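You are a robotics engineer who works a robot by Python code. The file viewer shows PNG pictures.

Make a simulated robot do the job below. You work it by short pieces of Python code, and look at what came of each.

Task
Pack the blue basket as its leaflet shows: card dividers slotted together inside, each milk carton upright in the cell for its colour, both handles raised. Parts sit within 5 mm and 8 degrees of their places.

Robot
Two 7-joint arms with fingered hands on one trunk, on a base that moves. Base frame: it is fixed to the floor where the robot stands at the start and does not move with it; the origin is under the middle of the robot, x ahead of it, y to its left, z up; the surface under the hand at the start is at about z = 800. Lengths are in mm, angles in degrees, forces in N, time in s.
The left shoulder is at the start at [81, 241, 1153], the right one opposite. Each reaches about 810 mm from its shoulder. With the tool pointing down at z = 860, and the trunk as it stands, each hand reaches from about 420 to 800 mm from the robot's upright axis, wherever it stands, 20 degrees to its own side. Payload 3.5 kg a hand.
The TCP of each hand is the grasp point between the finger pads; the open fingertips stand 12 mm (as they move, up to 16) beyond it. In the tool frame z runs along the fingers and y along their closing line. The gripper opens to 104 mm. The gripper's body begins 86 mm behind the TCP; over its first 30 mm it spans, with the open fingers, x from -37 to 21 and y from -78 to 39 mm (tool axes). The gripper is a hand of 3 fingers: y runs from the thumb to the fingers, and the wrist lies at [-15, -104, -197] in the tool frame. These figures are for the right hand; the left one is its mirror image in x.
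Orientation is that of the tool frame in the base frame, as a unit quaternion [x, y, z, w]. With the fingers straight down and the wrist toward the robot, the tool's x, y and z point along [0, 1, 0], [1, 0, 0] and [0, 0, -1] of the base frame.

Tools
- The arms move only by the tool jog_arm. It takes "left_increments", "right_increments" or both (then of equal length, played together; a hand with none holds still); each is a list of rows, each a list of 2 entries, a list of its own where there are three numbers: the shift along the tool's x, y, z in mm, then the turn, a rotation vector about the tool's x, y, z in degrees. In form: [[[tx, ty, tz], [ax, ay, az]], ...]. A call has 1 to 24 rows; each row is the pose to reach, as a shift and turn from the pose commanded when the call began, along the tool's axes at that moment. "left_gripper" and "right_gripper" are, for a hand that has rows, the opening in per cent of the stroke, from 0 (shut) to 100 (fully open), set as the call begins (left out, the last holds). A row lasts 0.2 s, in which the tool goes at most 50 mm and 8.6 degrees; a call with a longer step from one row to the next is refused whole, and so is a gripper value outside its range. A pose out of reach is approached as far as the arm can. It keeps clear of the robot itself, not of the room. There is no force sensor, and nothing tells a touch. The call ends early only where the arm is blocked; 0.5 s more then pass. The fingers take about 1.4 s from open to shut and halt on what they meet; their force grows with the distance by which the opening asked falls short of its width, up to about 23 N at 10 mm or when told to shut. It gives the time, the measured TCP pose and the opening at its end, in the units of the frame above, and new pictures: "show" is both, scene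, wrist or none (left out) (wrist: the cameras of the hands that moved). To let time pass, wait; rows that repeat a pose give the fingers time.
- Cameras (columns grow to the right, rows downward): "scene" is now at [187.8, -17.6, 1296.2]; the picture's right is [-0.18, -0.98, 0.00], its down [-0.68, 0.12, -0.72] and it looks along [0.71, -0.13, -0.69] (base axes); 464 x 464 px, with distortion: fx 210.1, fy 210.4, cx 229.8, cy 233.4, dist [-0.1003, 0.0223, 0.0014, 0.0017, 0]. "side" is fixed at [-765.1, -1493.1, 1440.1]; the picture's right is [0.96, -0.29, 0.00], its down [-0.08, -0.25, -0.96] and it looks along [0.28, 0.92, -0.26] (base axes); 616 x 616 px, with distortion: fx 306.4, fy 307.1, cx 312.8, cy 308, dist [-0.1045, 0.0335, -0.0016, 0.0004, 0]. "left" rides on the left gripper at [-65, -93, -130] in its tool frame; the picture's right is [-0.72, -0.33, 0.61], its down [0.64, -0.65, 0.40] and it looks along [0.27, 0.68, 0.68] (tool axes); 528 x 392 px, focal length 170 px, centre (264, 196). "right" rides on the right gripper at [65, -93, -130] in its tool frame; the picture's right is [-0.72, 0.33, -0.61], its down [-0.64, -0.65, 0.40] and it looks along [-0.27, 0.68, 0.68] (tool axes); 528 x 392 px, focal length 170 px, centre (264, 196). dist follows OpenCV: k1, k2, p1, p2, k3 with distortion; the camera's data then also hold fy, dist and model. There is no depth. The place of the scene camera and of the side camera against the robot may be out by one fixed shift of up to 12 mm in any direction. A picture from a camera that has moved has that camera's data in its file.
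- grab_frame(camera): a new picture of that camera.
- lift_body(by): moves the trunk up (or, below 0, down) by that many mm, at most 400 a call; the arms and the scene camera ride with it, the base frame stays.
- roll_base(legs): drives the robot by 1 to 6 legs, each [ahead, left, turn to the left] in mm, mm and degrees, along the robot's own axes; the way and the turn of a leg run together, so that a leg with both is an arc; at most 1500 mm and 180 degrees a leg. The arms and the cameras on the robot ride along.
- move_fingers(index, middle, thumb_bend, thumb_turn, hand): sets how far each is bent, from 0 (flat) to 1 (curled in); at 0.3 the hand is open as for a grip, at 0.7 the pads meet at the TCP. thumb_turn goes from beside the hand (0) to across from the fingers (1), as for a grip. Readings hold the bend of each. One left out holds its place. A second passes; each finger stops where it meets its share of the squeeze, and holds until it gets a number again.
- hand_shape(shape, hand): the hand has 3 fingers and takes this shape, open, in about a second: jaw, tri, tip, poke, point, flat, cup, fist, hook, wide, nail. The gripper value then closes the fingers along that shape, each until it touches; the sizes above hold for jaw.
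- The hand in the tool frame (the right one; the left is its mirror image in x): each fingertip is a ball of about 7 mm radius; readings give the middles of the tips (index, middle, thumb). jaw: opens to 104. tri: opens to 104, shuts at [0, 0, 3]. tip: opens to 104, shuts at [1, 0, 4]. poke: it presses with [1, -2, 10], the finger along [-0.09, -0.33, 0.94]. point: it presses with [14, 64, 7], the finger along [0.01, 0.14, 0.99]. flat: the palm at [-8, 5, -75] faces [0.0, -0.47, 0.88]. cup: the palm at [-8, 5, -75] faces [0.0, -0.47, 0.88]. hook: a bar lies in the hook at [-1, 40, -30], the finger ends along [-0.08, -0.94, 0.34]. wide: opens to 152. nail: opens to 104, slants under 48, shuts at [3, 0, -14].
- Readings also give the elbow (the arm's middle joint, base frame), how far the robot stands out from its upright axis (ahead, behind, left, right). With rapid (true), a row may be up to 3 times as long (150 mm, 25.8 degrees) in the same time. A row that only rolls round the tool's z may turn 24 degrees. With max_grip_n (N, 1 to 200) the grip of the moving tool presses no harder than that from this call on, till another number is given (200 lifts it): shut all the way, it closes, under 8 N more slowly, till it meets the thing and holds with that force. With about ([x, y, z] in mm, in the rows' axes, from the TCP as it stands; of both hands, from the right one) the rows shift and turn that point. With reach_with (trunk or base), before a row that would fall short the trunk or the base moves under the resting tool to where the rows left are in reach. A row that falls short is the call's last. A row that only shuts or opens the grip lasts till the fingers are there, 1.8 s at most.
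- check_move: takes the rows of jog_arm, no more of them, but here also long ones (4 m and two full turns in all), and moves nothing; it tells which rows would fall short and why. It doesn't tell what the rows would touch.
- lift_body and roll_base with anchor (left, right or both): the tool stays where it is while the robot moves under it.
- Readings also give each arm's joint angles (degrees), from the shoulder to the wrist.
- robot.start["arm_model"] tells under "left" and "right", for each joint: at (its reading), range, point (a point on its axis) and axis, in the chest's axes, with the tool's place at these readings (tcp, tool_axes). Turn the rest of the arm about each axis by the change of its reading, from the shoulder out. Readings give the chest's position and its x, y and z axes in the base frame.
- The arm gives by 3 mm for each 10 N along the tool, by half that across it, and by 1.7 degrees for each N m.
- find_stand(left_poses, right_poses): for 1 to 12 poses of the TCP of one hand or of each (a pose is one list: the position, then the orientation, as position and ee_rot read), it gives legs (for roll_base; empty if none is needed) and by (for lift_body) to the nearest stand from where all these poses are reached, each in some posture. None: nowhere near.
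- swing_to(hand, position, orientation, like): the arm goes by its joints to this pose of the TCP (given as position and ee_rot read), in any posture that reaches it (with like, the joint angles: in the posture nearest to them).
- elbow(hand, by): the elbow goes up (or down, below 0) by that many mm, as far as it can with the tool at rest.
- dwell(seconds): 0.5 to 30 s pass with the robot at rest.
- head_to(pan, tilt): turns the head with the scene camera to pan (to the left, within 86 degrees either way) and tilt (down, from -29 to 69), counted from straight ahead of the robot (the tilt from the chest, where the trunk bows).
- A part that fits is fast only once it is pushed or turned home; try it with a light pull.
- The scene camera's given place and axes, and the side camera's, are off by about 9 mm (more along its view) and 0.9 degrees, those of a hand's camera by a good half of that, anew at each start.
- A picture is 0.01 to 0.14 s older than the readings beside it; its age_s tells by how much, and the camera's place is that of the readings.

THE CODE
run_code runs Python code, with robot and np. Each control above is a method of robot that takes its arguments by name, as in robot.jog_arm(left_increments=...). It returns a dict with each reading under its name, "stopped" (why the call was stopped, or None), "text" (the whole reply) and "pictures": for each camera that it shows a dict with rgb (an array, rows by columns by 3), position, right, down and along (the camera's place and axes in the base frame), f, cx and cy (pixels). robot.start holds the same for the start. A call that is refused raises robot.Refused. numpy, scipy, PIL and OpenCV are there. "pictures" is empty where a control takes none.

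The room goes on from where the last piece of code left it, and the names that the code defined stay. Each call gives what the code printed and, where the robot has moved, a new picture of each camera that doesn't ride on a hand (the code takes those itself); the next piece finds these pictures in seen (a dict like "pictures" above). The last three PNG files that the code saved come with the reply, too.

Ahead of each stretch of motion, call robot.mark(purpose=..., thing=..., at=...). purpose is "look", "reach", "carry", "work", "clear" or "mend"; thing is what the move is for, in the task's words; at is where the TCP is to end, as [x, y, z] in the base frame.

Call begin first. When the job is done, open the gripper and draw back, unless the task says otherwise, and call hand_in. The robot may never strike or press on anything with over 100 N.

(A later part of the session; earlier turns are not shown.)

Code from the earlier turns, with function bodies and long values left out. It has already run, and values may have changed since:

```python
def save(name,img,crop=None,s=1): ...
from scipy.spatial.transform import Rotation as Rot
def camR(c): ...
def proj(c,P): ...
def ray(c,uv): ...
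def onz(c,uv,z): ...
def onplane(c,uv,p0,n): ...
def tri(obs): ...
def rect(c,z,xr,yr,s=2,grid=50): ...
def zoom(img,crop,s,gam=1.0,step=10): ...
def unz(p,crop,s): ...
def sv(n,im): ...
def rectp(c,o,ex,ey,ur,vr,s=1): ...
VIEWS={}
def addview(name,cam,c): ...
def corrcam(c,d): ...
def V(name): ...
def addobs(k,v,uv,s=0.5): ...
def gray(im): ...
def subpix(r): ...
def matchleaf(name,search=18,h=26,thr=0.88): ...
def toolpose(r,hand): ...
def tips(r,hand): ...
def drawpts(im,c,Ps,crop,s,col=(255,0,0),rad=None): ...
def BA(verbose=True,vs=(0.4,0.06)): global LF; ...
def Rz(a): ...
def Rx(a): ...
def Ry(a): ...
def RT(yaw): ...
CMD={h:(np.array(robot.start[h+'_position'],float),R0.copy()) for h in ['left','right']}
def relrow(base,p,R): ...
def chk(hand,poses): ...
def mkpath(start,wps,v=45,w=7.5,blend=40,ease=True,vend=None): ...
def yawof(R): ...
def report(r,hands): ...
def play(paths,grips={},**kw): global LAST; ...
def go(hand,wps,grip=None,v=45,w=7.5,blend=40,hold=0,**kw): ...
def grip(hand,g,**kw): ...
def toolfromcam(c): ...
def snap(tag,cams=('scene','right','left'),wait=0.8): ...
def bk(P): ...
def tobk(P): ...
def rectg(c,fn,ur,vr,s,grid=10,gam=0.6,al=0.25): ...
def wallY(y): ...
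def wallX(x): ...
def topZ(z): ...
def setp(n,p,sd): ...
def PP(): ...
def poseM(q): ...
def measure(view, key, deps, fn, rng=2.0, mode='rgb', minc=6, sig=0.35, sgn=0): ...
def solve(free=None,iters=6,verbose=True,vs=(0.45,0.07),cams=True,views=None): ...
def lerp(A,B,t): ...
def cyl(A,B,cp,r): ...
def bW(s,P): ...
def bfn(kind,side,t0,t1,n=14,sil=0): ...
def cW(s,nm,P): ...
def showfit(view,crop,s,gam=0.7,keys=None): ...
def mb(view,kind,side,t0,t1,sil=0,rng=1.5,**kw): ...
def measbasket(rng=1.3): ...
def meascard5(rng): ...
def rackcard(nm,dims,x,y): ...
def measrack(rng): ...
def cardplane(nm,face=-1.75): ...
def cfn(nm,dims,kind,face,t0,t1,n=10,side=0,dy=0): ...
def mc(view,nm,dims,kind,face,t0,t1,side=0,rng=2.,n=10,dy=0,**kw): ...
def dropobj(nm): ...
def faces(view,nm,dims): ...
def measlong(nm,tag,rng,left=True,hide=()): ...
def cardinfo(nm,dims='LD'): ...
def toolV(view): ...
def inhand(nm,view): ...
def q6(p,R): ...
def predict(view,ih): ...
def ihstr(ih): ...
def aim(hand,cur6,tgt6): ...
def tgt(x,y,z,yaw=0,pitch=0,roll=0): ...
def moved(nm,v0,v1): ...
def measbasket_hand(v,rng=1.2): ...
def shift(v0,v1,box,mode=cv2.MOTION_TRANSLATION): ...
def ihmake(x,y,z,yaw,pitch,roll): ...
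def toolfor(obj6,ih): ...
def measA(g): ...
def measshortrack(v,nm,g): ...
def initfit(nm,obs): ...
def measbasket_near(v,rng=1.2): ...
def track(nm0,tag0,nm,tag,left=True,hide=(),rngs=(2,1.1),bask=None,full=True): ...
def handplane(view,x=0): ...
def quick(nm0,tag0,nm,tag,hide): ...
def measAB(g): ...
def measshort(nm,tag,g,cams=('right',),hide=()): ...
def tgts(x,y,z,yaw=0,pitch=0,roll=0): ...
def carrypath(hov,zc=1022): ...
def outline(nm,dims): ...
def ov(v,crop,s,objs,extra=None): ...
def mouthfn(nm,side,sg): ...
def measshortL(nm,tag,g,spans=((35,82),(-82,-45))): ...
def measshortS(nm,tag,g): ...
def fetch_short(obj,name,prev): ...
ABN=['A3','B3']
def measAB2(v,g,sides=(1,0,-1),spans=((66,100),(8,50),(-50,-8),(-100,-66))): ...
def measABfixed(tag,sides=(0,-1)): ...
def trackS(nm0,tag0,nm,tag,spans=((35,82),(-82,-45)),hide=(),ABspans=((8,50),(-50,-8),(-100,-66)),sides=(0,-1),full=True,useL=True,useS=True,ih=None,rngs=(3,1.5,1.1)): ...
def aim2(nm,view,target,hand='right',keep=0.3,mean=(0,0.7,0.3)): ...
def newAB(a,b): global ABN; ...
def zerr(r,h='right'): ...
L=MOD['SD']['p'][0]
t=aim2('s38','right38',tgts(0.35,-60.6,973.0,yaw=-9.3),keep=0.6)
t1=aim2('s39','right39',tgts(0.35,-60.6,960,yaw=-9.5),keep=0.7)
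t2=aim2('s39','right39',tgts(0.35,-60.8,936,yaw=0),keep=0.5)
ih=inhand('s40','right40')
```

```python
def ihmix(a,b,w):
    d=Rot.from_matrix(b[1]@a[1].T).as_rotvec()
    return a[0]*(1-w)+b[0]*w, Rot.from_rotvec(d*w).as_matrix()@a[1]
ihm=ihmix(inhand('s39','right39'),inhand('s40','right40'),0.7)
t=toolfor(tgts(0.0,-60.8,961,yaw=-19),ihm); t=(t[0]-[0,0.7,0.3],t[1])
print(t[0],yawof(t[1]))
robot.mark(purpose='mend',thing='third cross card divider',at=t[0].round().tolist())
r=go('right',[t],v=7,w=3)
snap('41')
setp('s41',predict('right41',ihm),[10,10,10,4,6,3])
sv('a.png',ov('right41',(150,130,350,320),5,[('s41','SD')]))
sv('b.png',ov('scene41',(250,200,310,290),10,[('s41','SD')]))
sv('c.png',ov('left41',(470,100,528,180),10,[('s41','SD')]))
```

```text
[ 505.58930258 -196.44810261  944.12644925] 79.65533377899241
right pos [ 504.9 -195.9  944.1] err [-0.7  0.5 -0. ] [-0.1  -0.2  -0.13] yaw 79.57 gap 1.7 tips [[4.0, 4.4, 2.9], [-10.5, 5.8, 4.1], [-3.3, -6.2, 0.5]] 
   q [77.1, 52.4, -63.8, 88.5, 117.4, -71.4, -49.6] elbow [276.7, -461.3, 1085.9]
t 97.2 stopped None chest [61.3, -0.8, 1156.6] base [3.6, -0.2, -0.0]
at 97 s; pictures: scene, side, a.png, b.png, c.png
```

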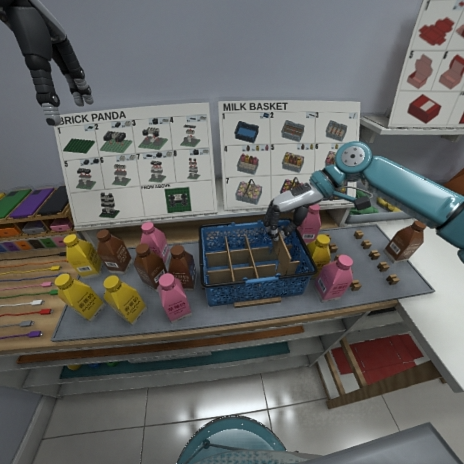

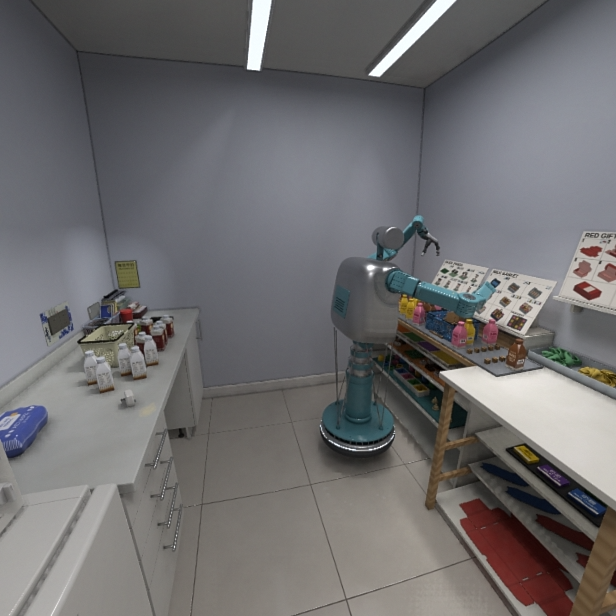

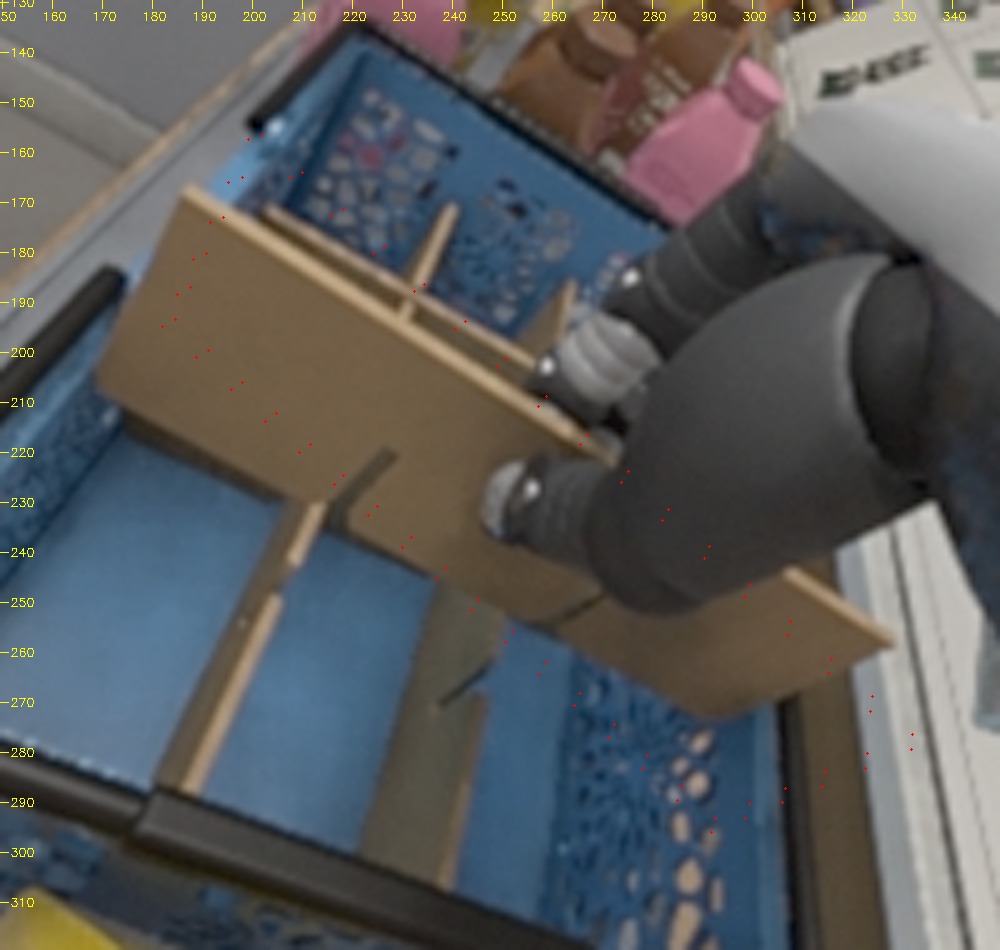

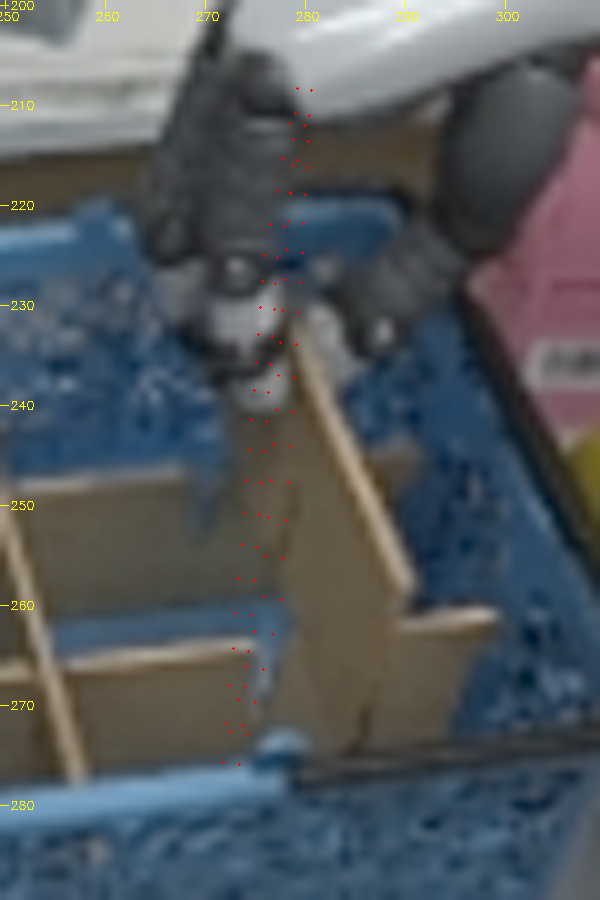

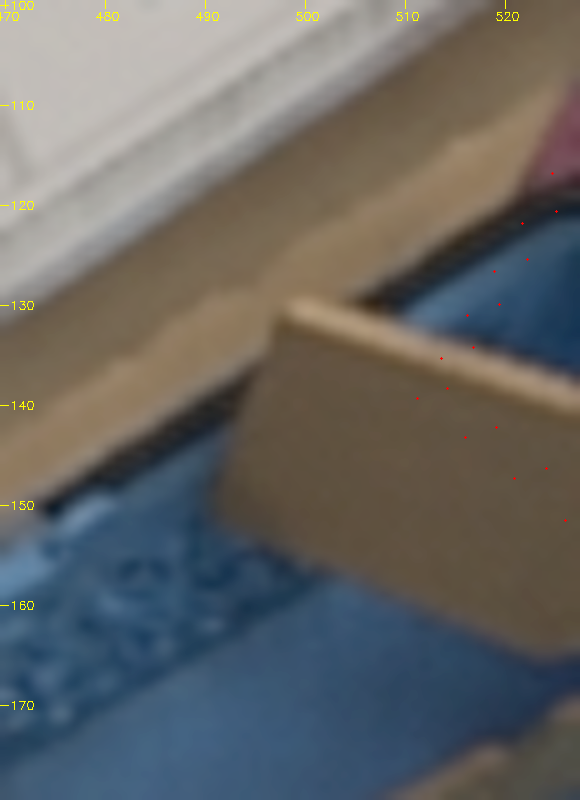

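```python
setp('s41',tgts(0,-60,960),[10,10,10,4,6,3])
initfit('s41',[('right41',[-1.75,L,0],(185.7,168)),('right41',[-1.75,-L,0],(327.5,259)),('right41',[-1.75,L,-59.4],(167.5,207.5)),('right41',[-1.75,-L,-59.4],(290.5,274.5)),('scene41',[0,L,0],(290.2,259)),('left41',[1.75,-L,0],(497,130.8)),('left41',[1.75,-L,-59.4],(490,151))])
ih=inhand('s41','right41')
trackS(None,None,'s41','41',ih=ih,spans=((-84,-45),),ABspans=((-50,-25),(-100,-70)),sides=(-1,),rngs=(2,1.5,1.1))
sv('a.png',showfit('right41',(130,130,350,340),4.5,keys=['s41']+ABN))
sv('b.png',showfit('scene41',(250,200,310,290),10,keys=['s41']+ABN))
sv('c.png',showfit('left41',(470,100,528,180),10,keys=['s41']+ABN))
```

```text
[ 509.86 -194.32  959.55   86.15   -0.37    2.86] [ 0.2  0.8 -0.2 -0.4 -1.  -0.7  0.8  0.3 -1.1 -1.   0.7  0.  -0.3  0.4  0.5  0.3 -0.1 -0.1 -0.1  0.5]
s41 [ 509.51 -195.84  960.75   86.27   -0.65    2.86] in hand [ 3.01 -2.4  15.79  5.13 10.89 -4.94]
s41 corners in basket frame: TL,TR,BL,BR
 [[-84.1 -59.1 965.1]
 [ 89.  -60.3 956.4]
 [-87.  -58.4 905.8]
 [ 86.1 -59.6 897.2]]
 A,B centres in basket frame [(array([ 30.1,  -1.6, 872.6]), np.float64(0.05)), (array([-28.9,  -2. , 872.5]), np.float64(0.19))]
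at 97 s; pictures: a.png, b.png, c.png
```

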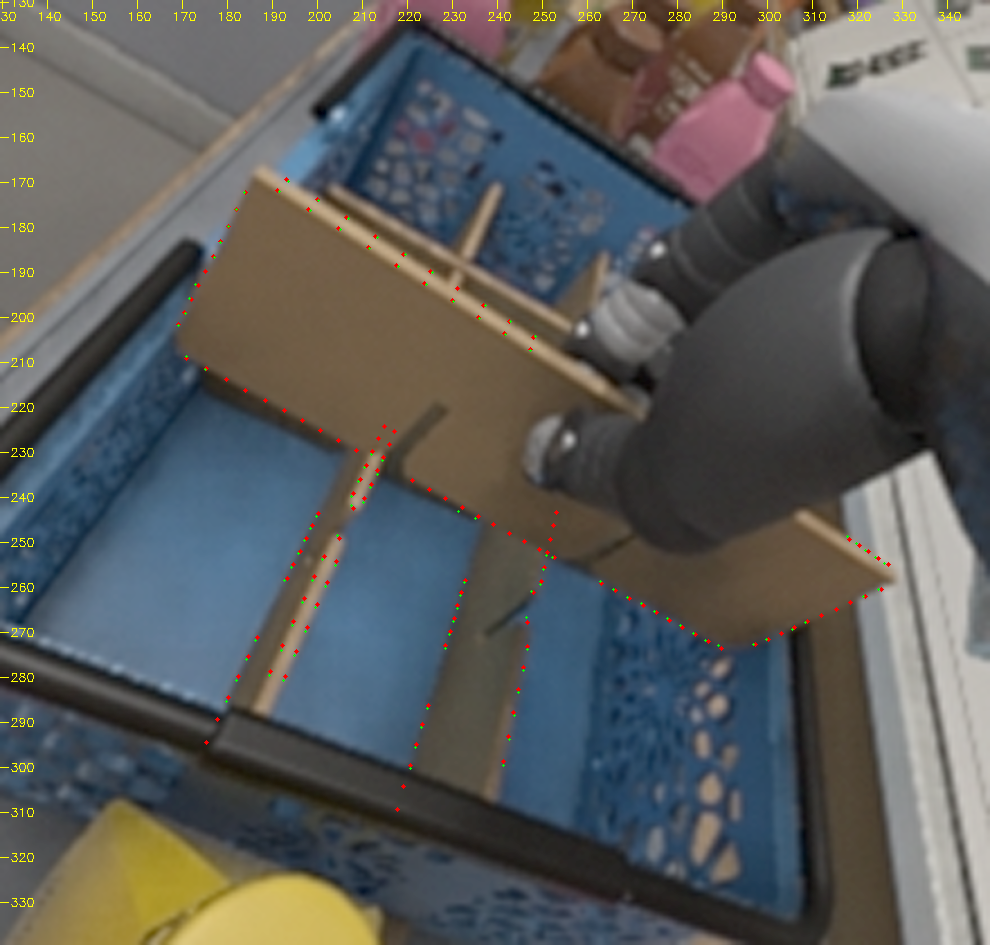

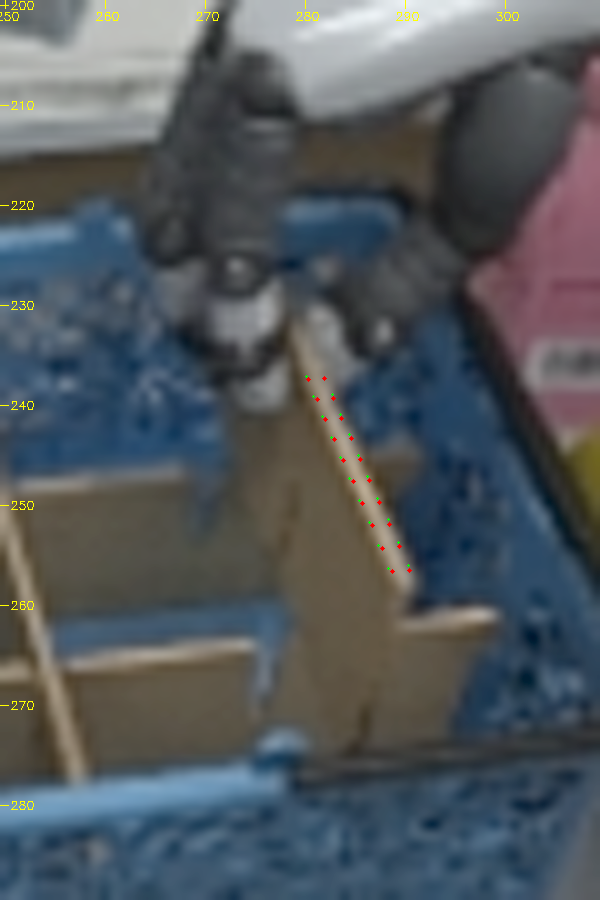

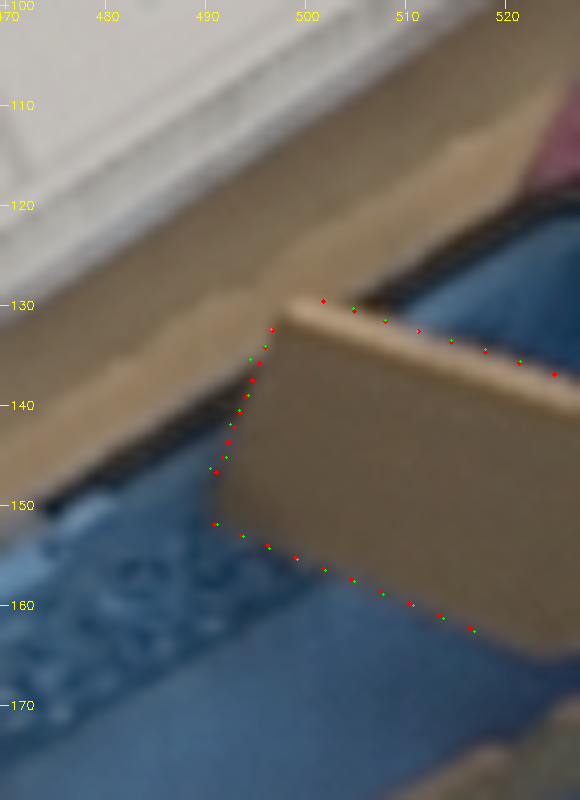

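```python
robot.mark(purpose='carry',thing='third cross card divider',at=toolfor(tgts(0.2,-60.5,872),inhand('s41','right41'))[0].round().tolist())
t1=aim2('s41','right41',tgts(0.1,-60.2,950,yaw=0),keep=0.7)
r=go('right',[t1],v=4,w=1.5)
print(zerr(r))
if zerr(r)<2.2:
    t2=aim2('s41','right41',tgts(0.2,-60.6,936,yaw=0),keep=0.7)
    r=go('right',[t2],v=5,w=1.5)
snap('42')
trackS('s41','41','s42','42',spans=((-84,-45),),ABspans=((-50,-25),(-100,-70)),sides=(-1,))
sv('a.png',showfit('right42',(130,130,350,340),4.5,keys=['s42']+ABN))
sv('b.png',showfit('scene42',(250,200,310,290),10,keys=['s42']+ABN))
```

```text
right pos [ 503.7 -198.2  932.3] err [ 0.  -1.3 -1.1] [0.14 0.2  0.08] yaw 80.65 gap 1.7 tips [[3.7, 3.9, 3.0], [-10.0, 5.3, 4.0], [-3.3, -6.2, 0.5]] 
   q [75.4, 53.4, -63.6, 90.4, 116.0, -69.2, -51.6] elbow [268.7, -469.7, 1081.2]
t 98.3 stopped None chest [61.3, -0.8, 1156.6] base [3.6, -0.2, -0.0]
-1.0953048292693666
right pos [ 502.1 -197.7  912. ] err [-0.3 -0.1  0.1] [-0.21  0.28  0.  ] yaw 81.22 gap 1.9 tips [[3.7, 3.9, 3.0], [-8.8, 4.7, 3.3], [-0.6, -7.5, 1.9]] 
   q [74.2, 54.3, -65.9, 92.0, 114.6, -65.3, -53.6] elbow [264.0, -469.6, 1078.6]
t 100.0 stopped None chest [61.1, -0.9, 1157.1] base [3.6, -0.2, -0.0]
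s42 [ 508.16 -202.74  935.87   89.21   -3.1     0.01] in hand [-1.31 -5.04 24.48  7.62  7.44 -2.76]
s42 corners in basket frame: TL,TR,BL,BR
 [[-85.1 -70.4 935.9]
 [ 88.1 -62.9 935.9]
 [-85.2 -67.2 876.6]
 [ 87.9 -59.7 876.6]]
 A,B centres in basket frame [(array([ 30.2,  -1.8, 872.6]), np.float64(0.04)), (array([-28.8,  -2.3, 872.6]), np.float64(0.23))]
at 100 s; pictures: scene, side, a.png, b.png
```

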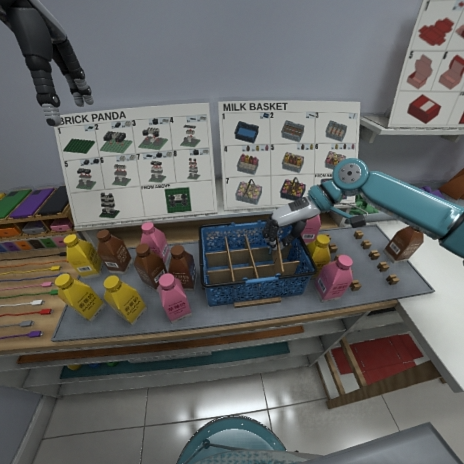

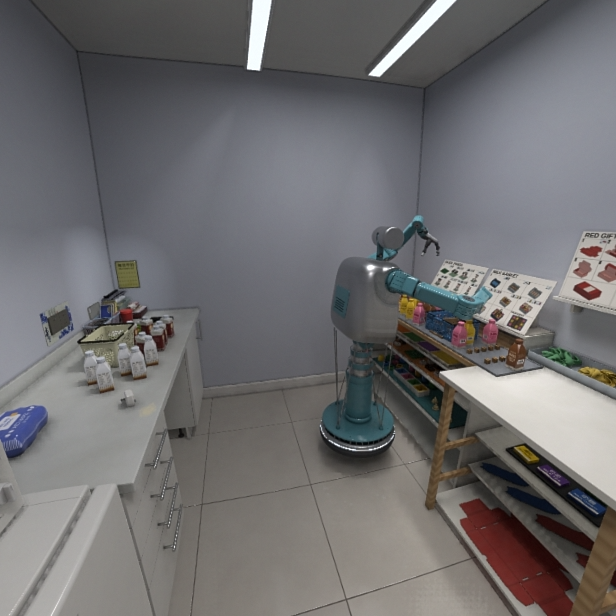

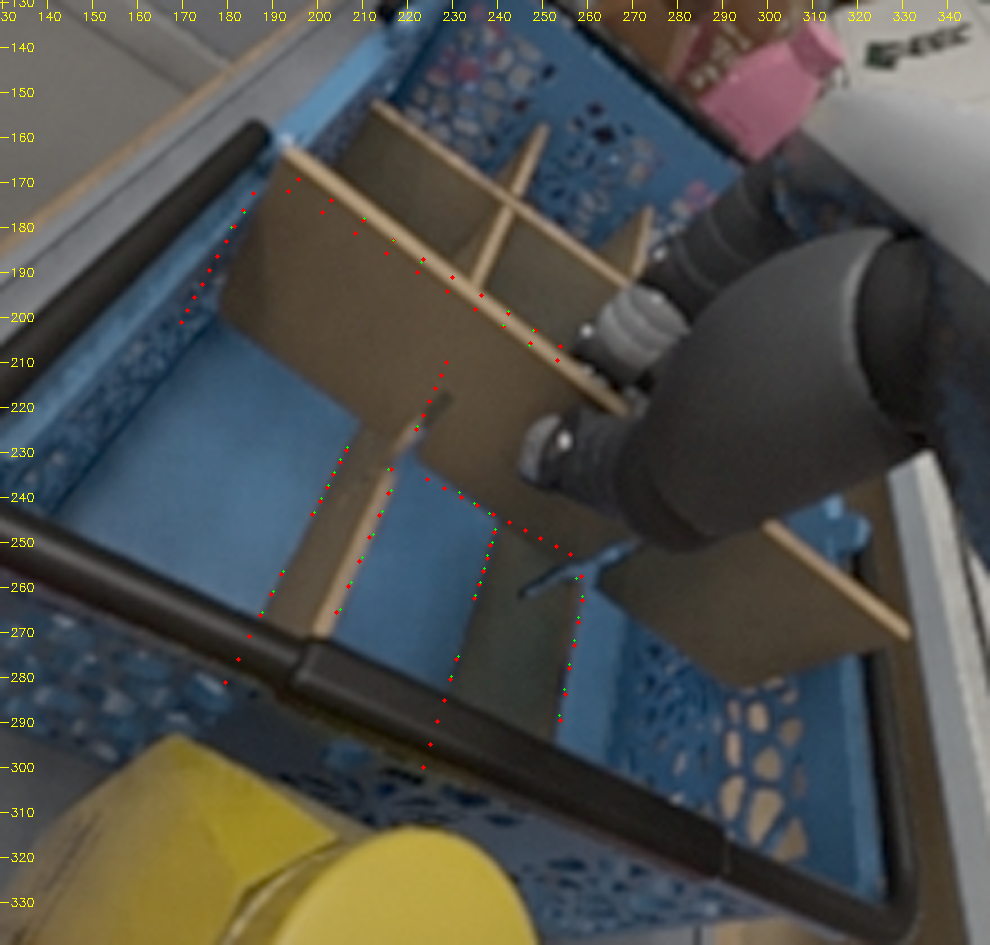

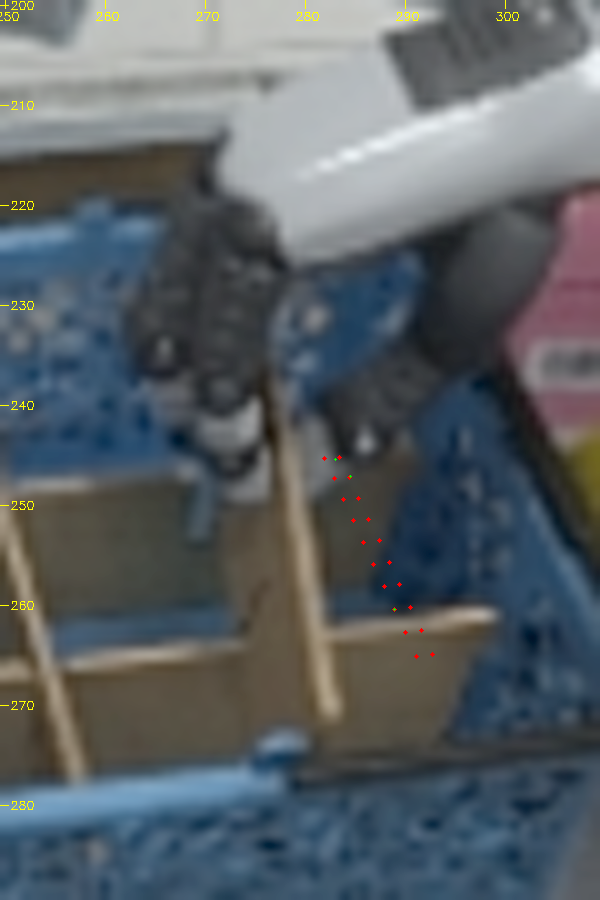

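```python
dropobj('s42')
setp('s42',tgts(0,-60,930),[10,10,10,4,6,3])
initfit('s42',[('right42',[-1.75,L,0],(191.5,163)),('right42',[-1.75,-L,0],(331,271.5)),('right42',[-1.75,L,-59.4],(176.5,199)),('right42',[-1.75,-L,-59.4],(291.5,283)),('scene42',[0,L,0],(282.6,271.3))])
ih=inhand('s42','right42')
trackS(None,None,'s42','42',ih=ih,spans=((-84,-55),),ABspans=((-100,-70),),sides=(),rngs=(2,1.5,1.1))
sv('a.png',showfit('right42',(130,130,350,340),4.5,keys=['s42']+ABN))
sv('b.png',showfit('scene42',(250,200,310,290),10,keys=['s42']+ABN))
sv('c.png',showfit('left42',(470,120,528,200),10,keys=['s42']+ABN))
```

```text
[ 505.12 -198.76  927.89   78.27   -4.29   -2.47] [ 0.4  0.3 -0.6 -0.1 -0.6 -0.5  0.9  0.2  0.  -0.1 -0.3 -0.5 -0.4 -1.4 -0.7 -0.4]
s42 [ 505.34 -198.74  928.56   78.24   -3.92   -2.67] in hand [ 0.92 -2.32 16.35 -3.33  5.91 -7.37]
s42 corners in basket frame: TL,TR,BL,BR
 [[-87.1 -49.8 924.5]
 [ 84.1 -75.9 932.6]
 [-83.8 -46.2 865.4]
 [ 87.4 -72.3 873.5]]
 A,B centres in basket frame [(array([ 30.2,  -1.9, 872.6]), np.float64(0.05)), (array([-28.8,  -2.3, 872.6]), np.float64(0.26))]
at 100 s; pictures: a.png, b.png, c.png
```

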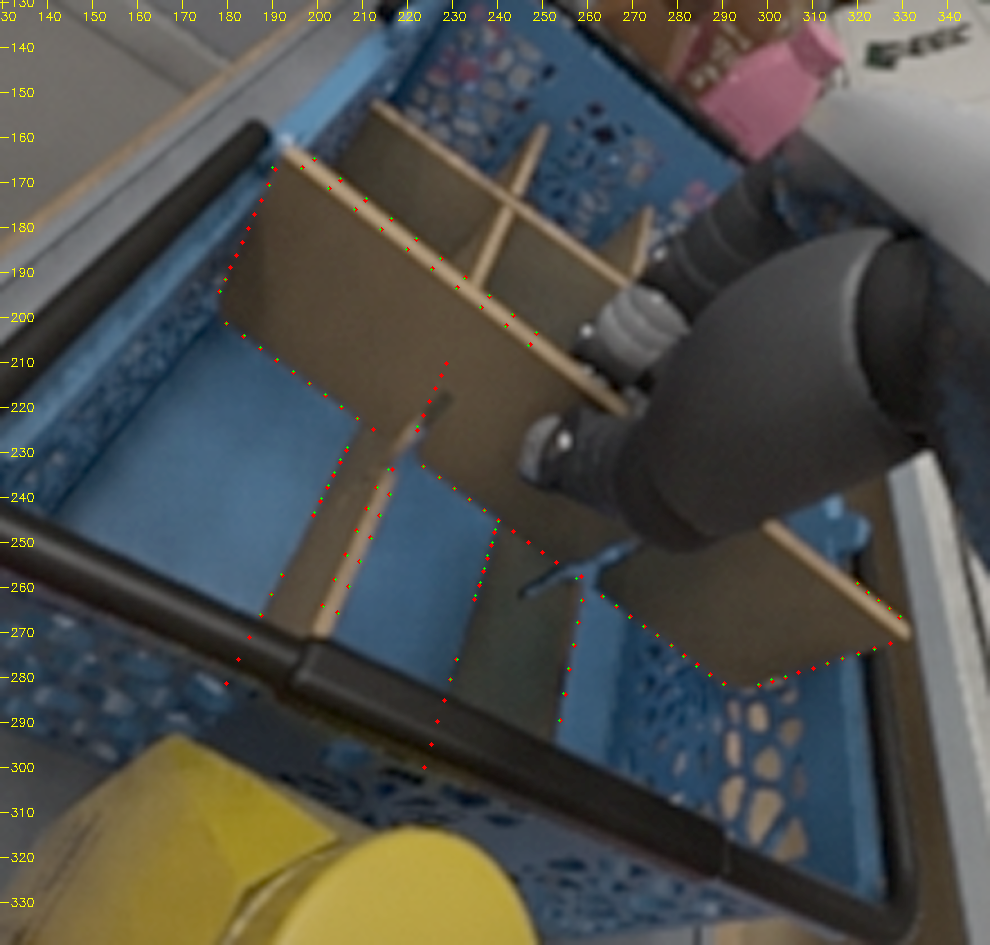

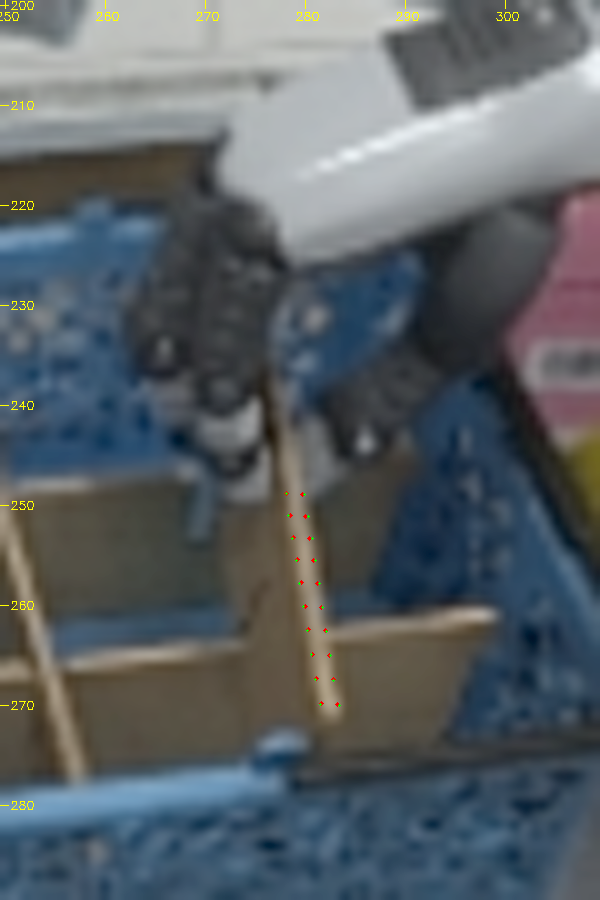

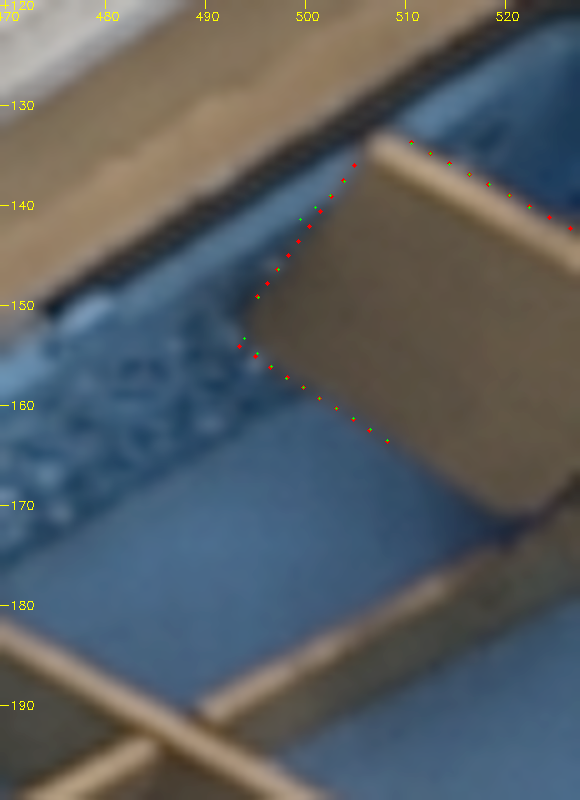

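```python
t1=aim2('s42','right42',tgts(0.5,-61.0,929,yaw=-0.5),keep=0.7)
r=go('right',[t1],v=5,w=2)
snap('43')
trackS('s42','42','s43','43',spans=((-84,-45),),ABspans=((-100,-70),),sides=(),rngs=(4,2,1.5,1.1))
sv('a.png',showfit('right43',(130,130,350,340),4.5,keys=['s43']+ABN))
sv('b.png',showfit('scene43',(250,200,310,290),10,keys=['s43']+ABN))
sv('c.png',showfit('left43',(470,120,528,200),10,keys=['s43']+ABN))
```

```text
right pos [ 502.9 -195.8  912.8] err [-0.4  1.4  0.3] [ 0.02 -0.07 -0.18] yaw 88.70 gap 0.8 tips [[5.0, 6.0, 3.4], [-11.5, 4.0, 3.1], [1.2, -7.6, 1.3]] 
   q [77.7, 48.2, -67.2, 84.0, 115.1, -75.7, -58.1] elbow [289.8, -447.3, 1082.3]
t 101.9 stopped None chest [61.0, -0.9, 1157.1] base [3.6, -0.2, -0.0]
s43 [ 507.71 -195.    929.03   82.58    2.49    0.04] in hand [ 2.03 -0.69 16.27 -7.27  8.15 -7.6 ]
s43 corners in basket frame: TL,TR,BL,BR
 [[-85.8 -52.7 929.1]
 [ 87.1 -65.2 929. ]
 [-86.  -55.3 869.9]
 [ 86.8 -67.8 869.7]]
 A,B centres in basket frame [(array([ 30.2,  -1.8, 872.5]), np.float64(0.09)), (array([-28.8,  -2.3, 872.7]), np.float64(0.24))]
at 102 s; pictures: scene, side, a.png, b.png, c.png
```

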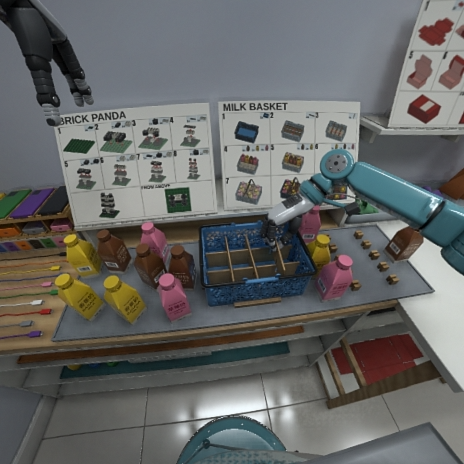

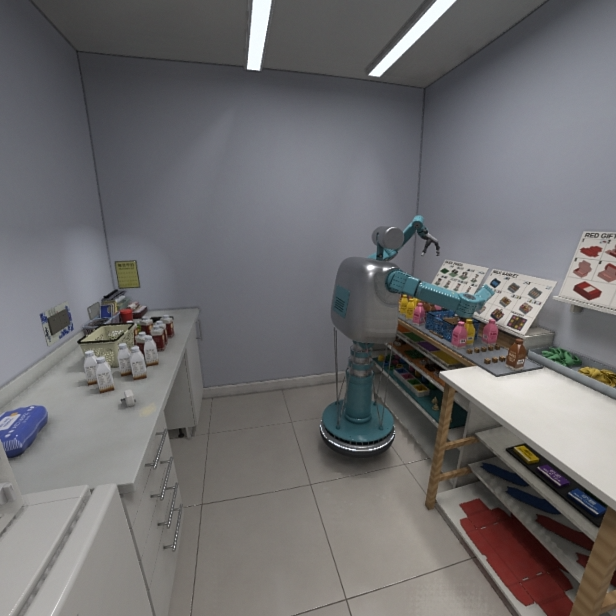

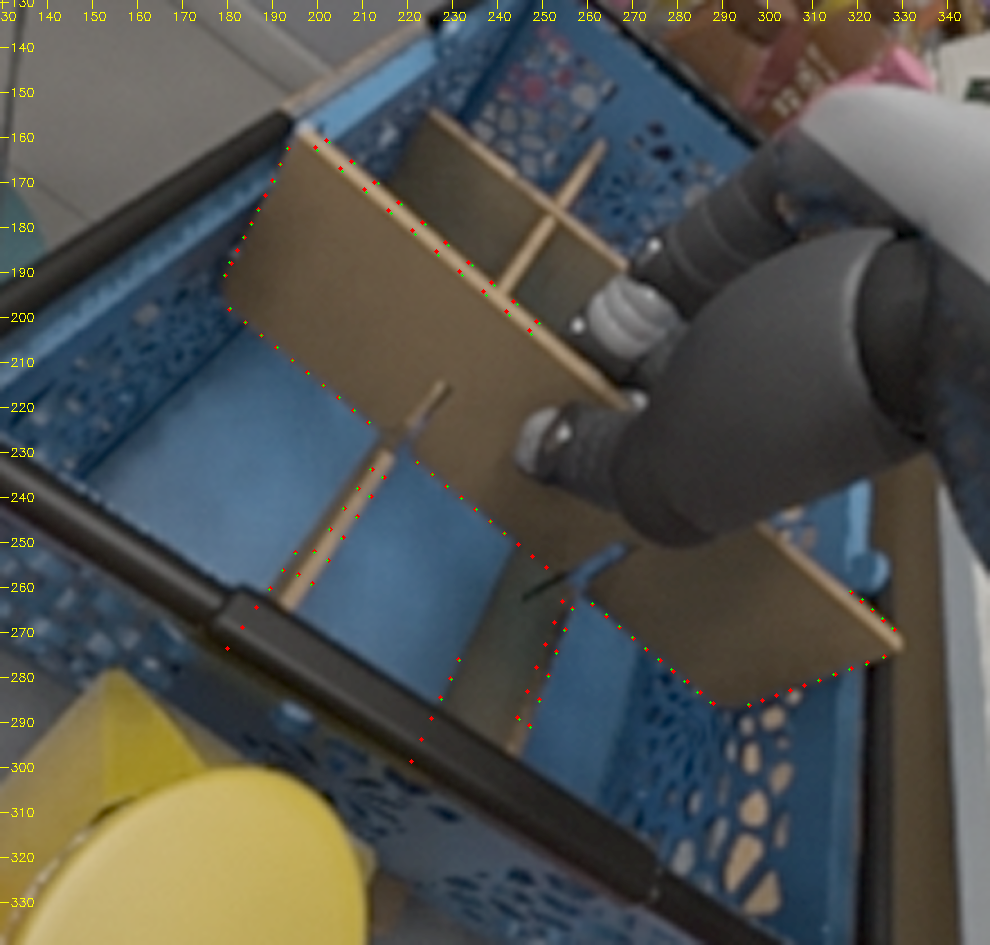

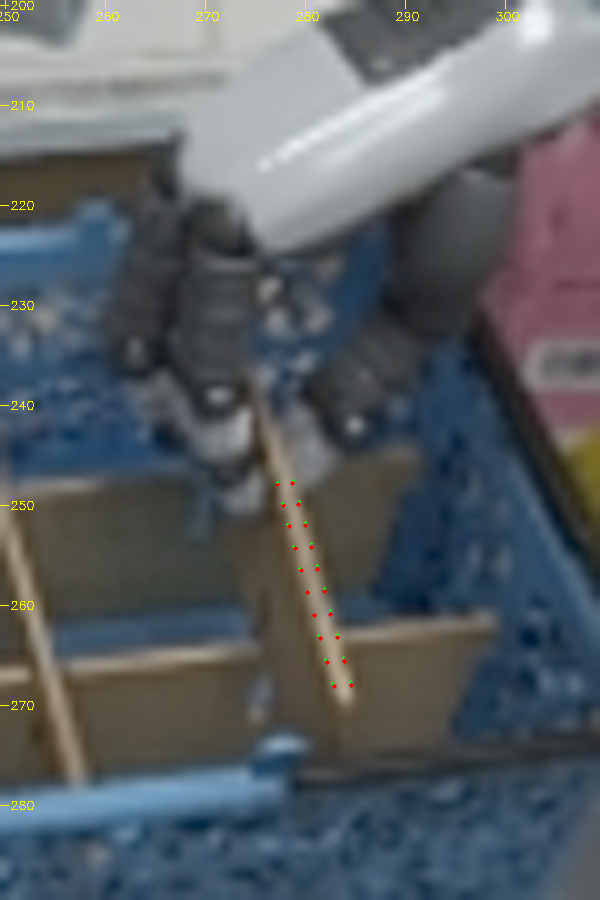

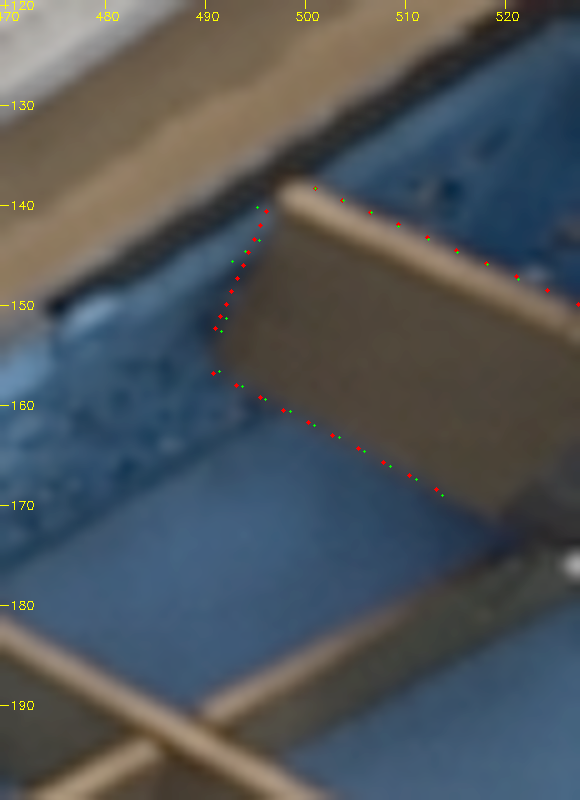

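```python
t1=aim2('s43','right43',tgts(0.5,-61.0,926,yaw=-0.5,pitch=0.8),keep=0.6)
t2=aim2('s43','right43',tgts(0.5,-61.0,908,yaw=-0.5,pitch=0.8),keep=0.6)
r=go('right',[t1,t2],v=5,w=1.8,blend=3)
snap('44')
trackS('s43','43','s44','44',spans=((-84,-45),),ABspans=((-100,-70),),sides=(),rngs=(4,2,1.5,1.1))
sv('a.png',showfit('right44',(130,130,350,340),4.5,keys=['s44']+ABN))
sv('b.png',showfit('scene44',(250,200,310,290),10,keys=['s44']+ABN))
sv('c.png',showfit('left44',(470,120,528,200),10,keys=['s44']+ABN))
```

```text
right pos [ 503.3 -197.8  891.3] err [-0.5  0.6 -0.2] [-0.01 -0.08 -0.09] yaw 92.41 gap 0.3 tips [[3.7, 4.5, 2.5], [-11.1, 3.7, 4.1], [-0.1, -6.2, 2.4]] 
   q [75.0, 46.6, -66.5, 80.0, 116.2, -77.2, -65.3] elbow [288.3, -442.4, 1070.0]
t 104.0 stopped None chest [61.1, -0.8, 1157.1] base [3.6, -0.2, -0.0]
s44 [ 507.22 -197.73  908.59   83.91    0.15   -0.51] in hand [ 0.79 -0.83 16.17 -9.44  7.26 -8.33]
s44 corners in basket frame: TL,TR,BL,BR
 [[-86.2 -57.5 907.8]
 [ 86.9 -65.9 909.4]
 [-85.7 -57.6 848.6]
 [ 87.4 -66.1 850.1]]
 A,B centres in basket frame [(array([ 30.2,  -1.8, 872.5]), np.float64(0.1)), (array([-28.9,  -2.4, 872.7]), np.float64(0.23))]
at 104 s; pictures: scene, side, a.png, b.png, c.png
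```

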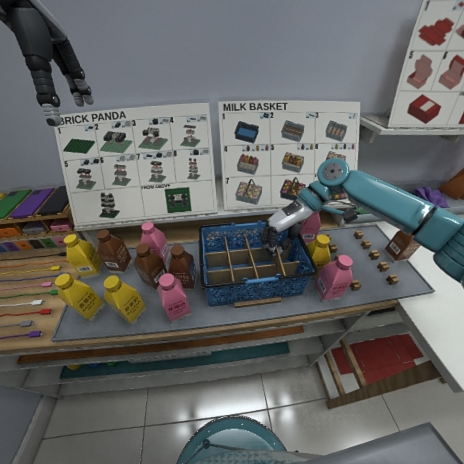

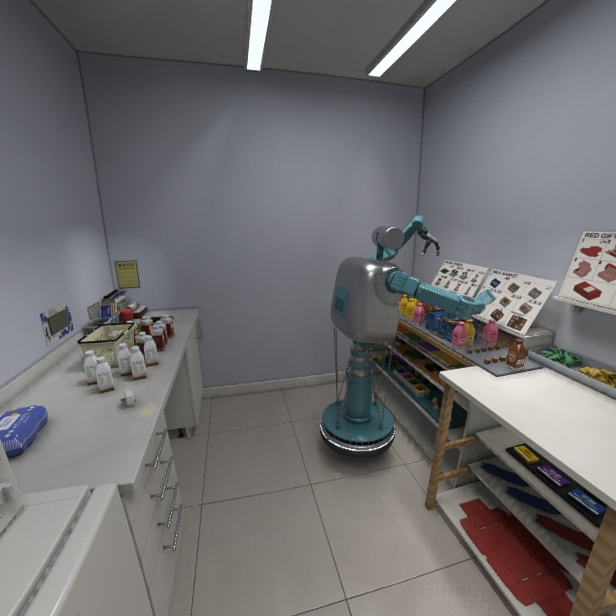

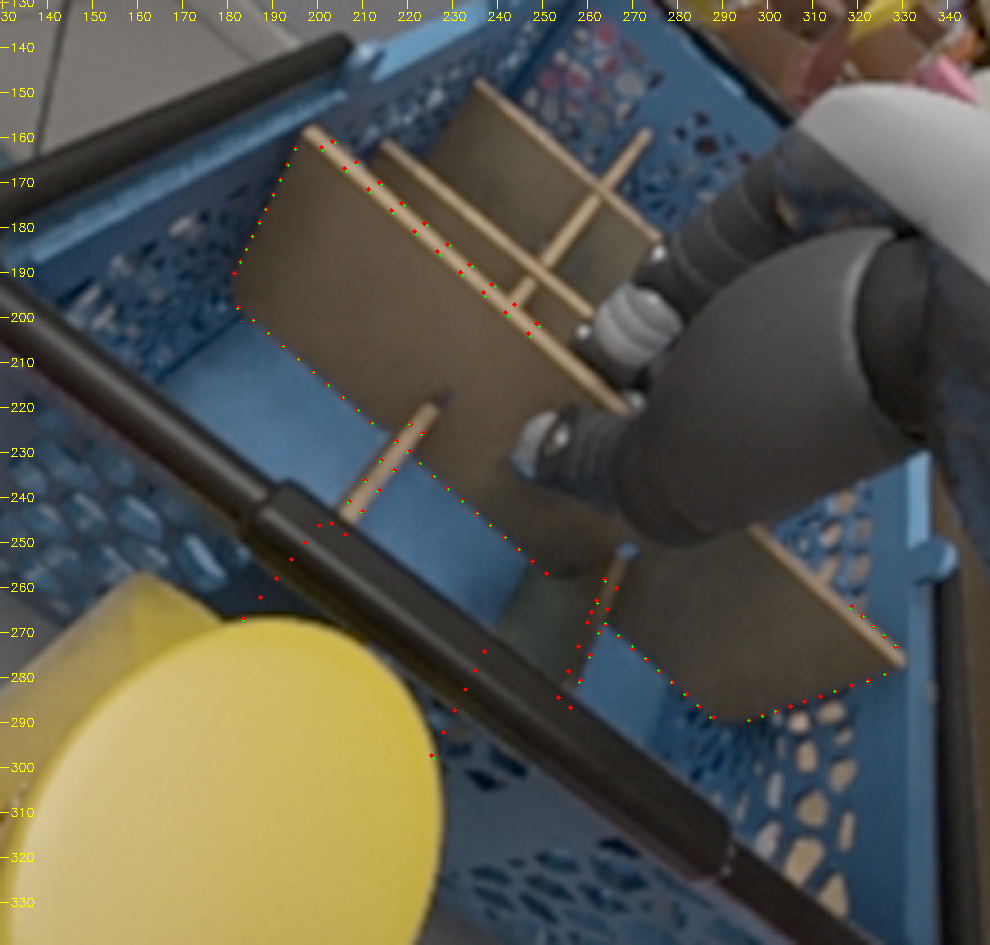

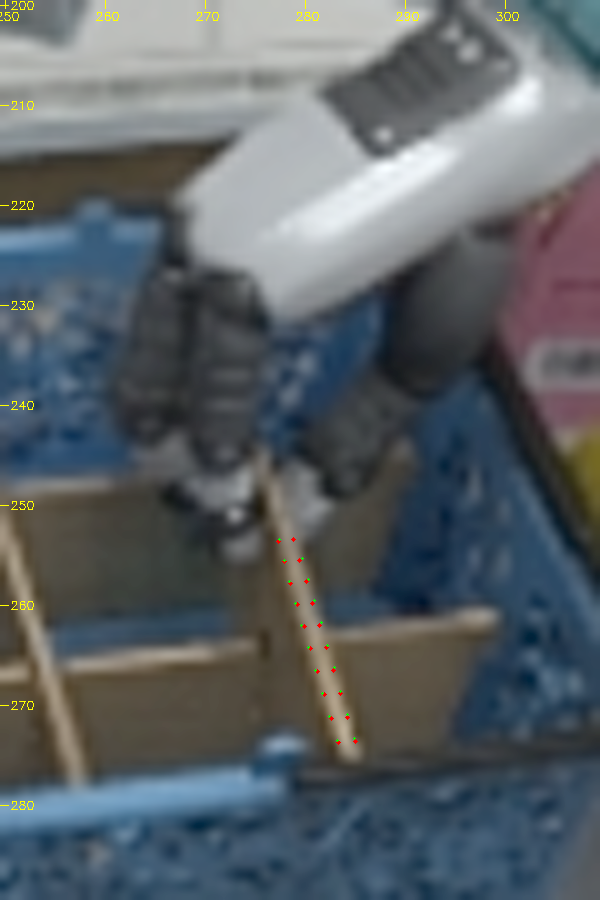

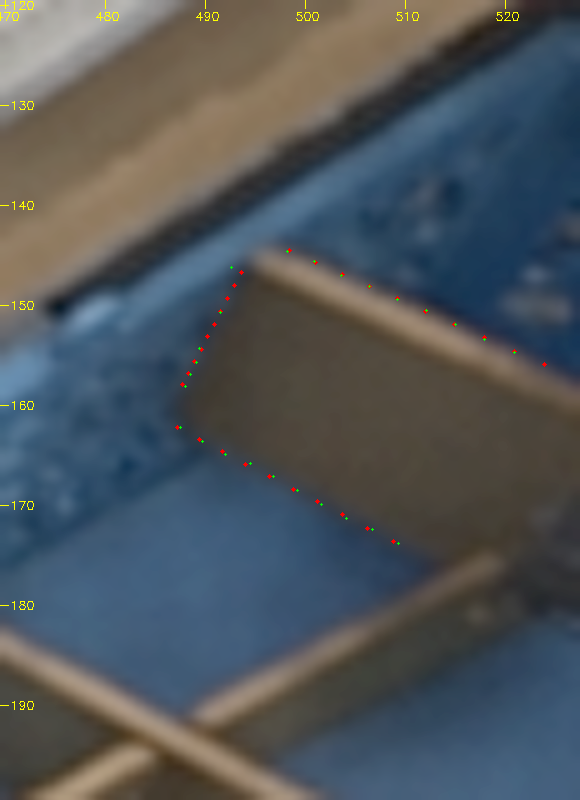

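```python
robot.mark(purpose='clear',thing='third cross card divider',at=CMD['right'][0].round().tolist())
r=grip('right',13)
snap('45')
sv('a.png',zoom(VIEWS['right45']['rgb'],(130,130,350,340),4.5,.7))
sv('b.png',zoom(VIEWS['scene45']['rgb'],(195,200,320,310),8,.7))
sv('c.png',zoom(VIEWS['left45']['rgb'],(420,120,528,260),6,.7))
```

```text
right pos [ 503.5 -197.8  891.7] err [-0.3  0.6  0.2] [-0.01 -0.08 -0.09] yaw 92.41 gap 14.8 tips [[5.1, 13.2, 4.6], [-10.7, 13.0, 2.6], [0.3, -14.9, 2.2]] 
   q [75.0, 46.6, -66.5, 80.1, 116.2, -77.2, -65.3] elbow [288.3, -442.4, 1070.0]
t 105.1 stopped None chest [61.1, -0.8, 1157.1] base [3.6, -0.2, -0.0]
at 105 s; pictures: scene, side, a.png, b.png, c.png
```

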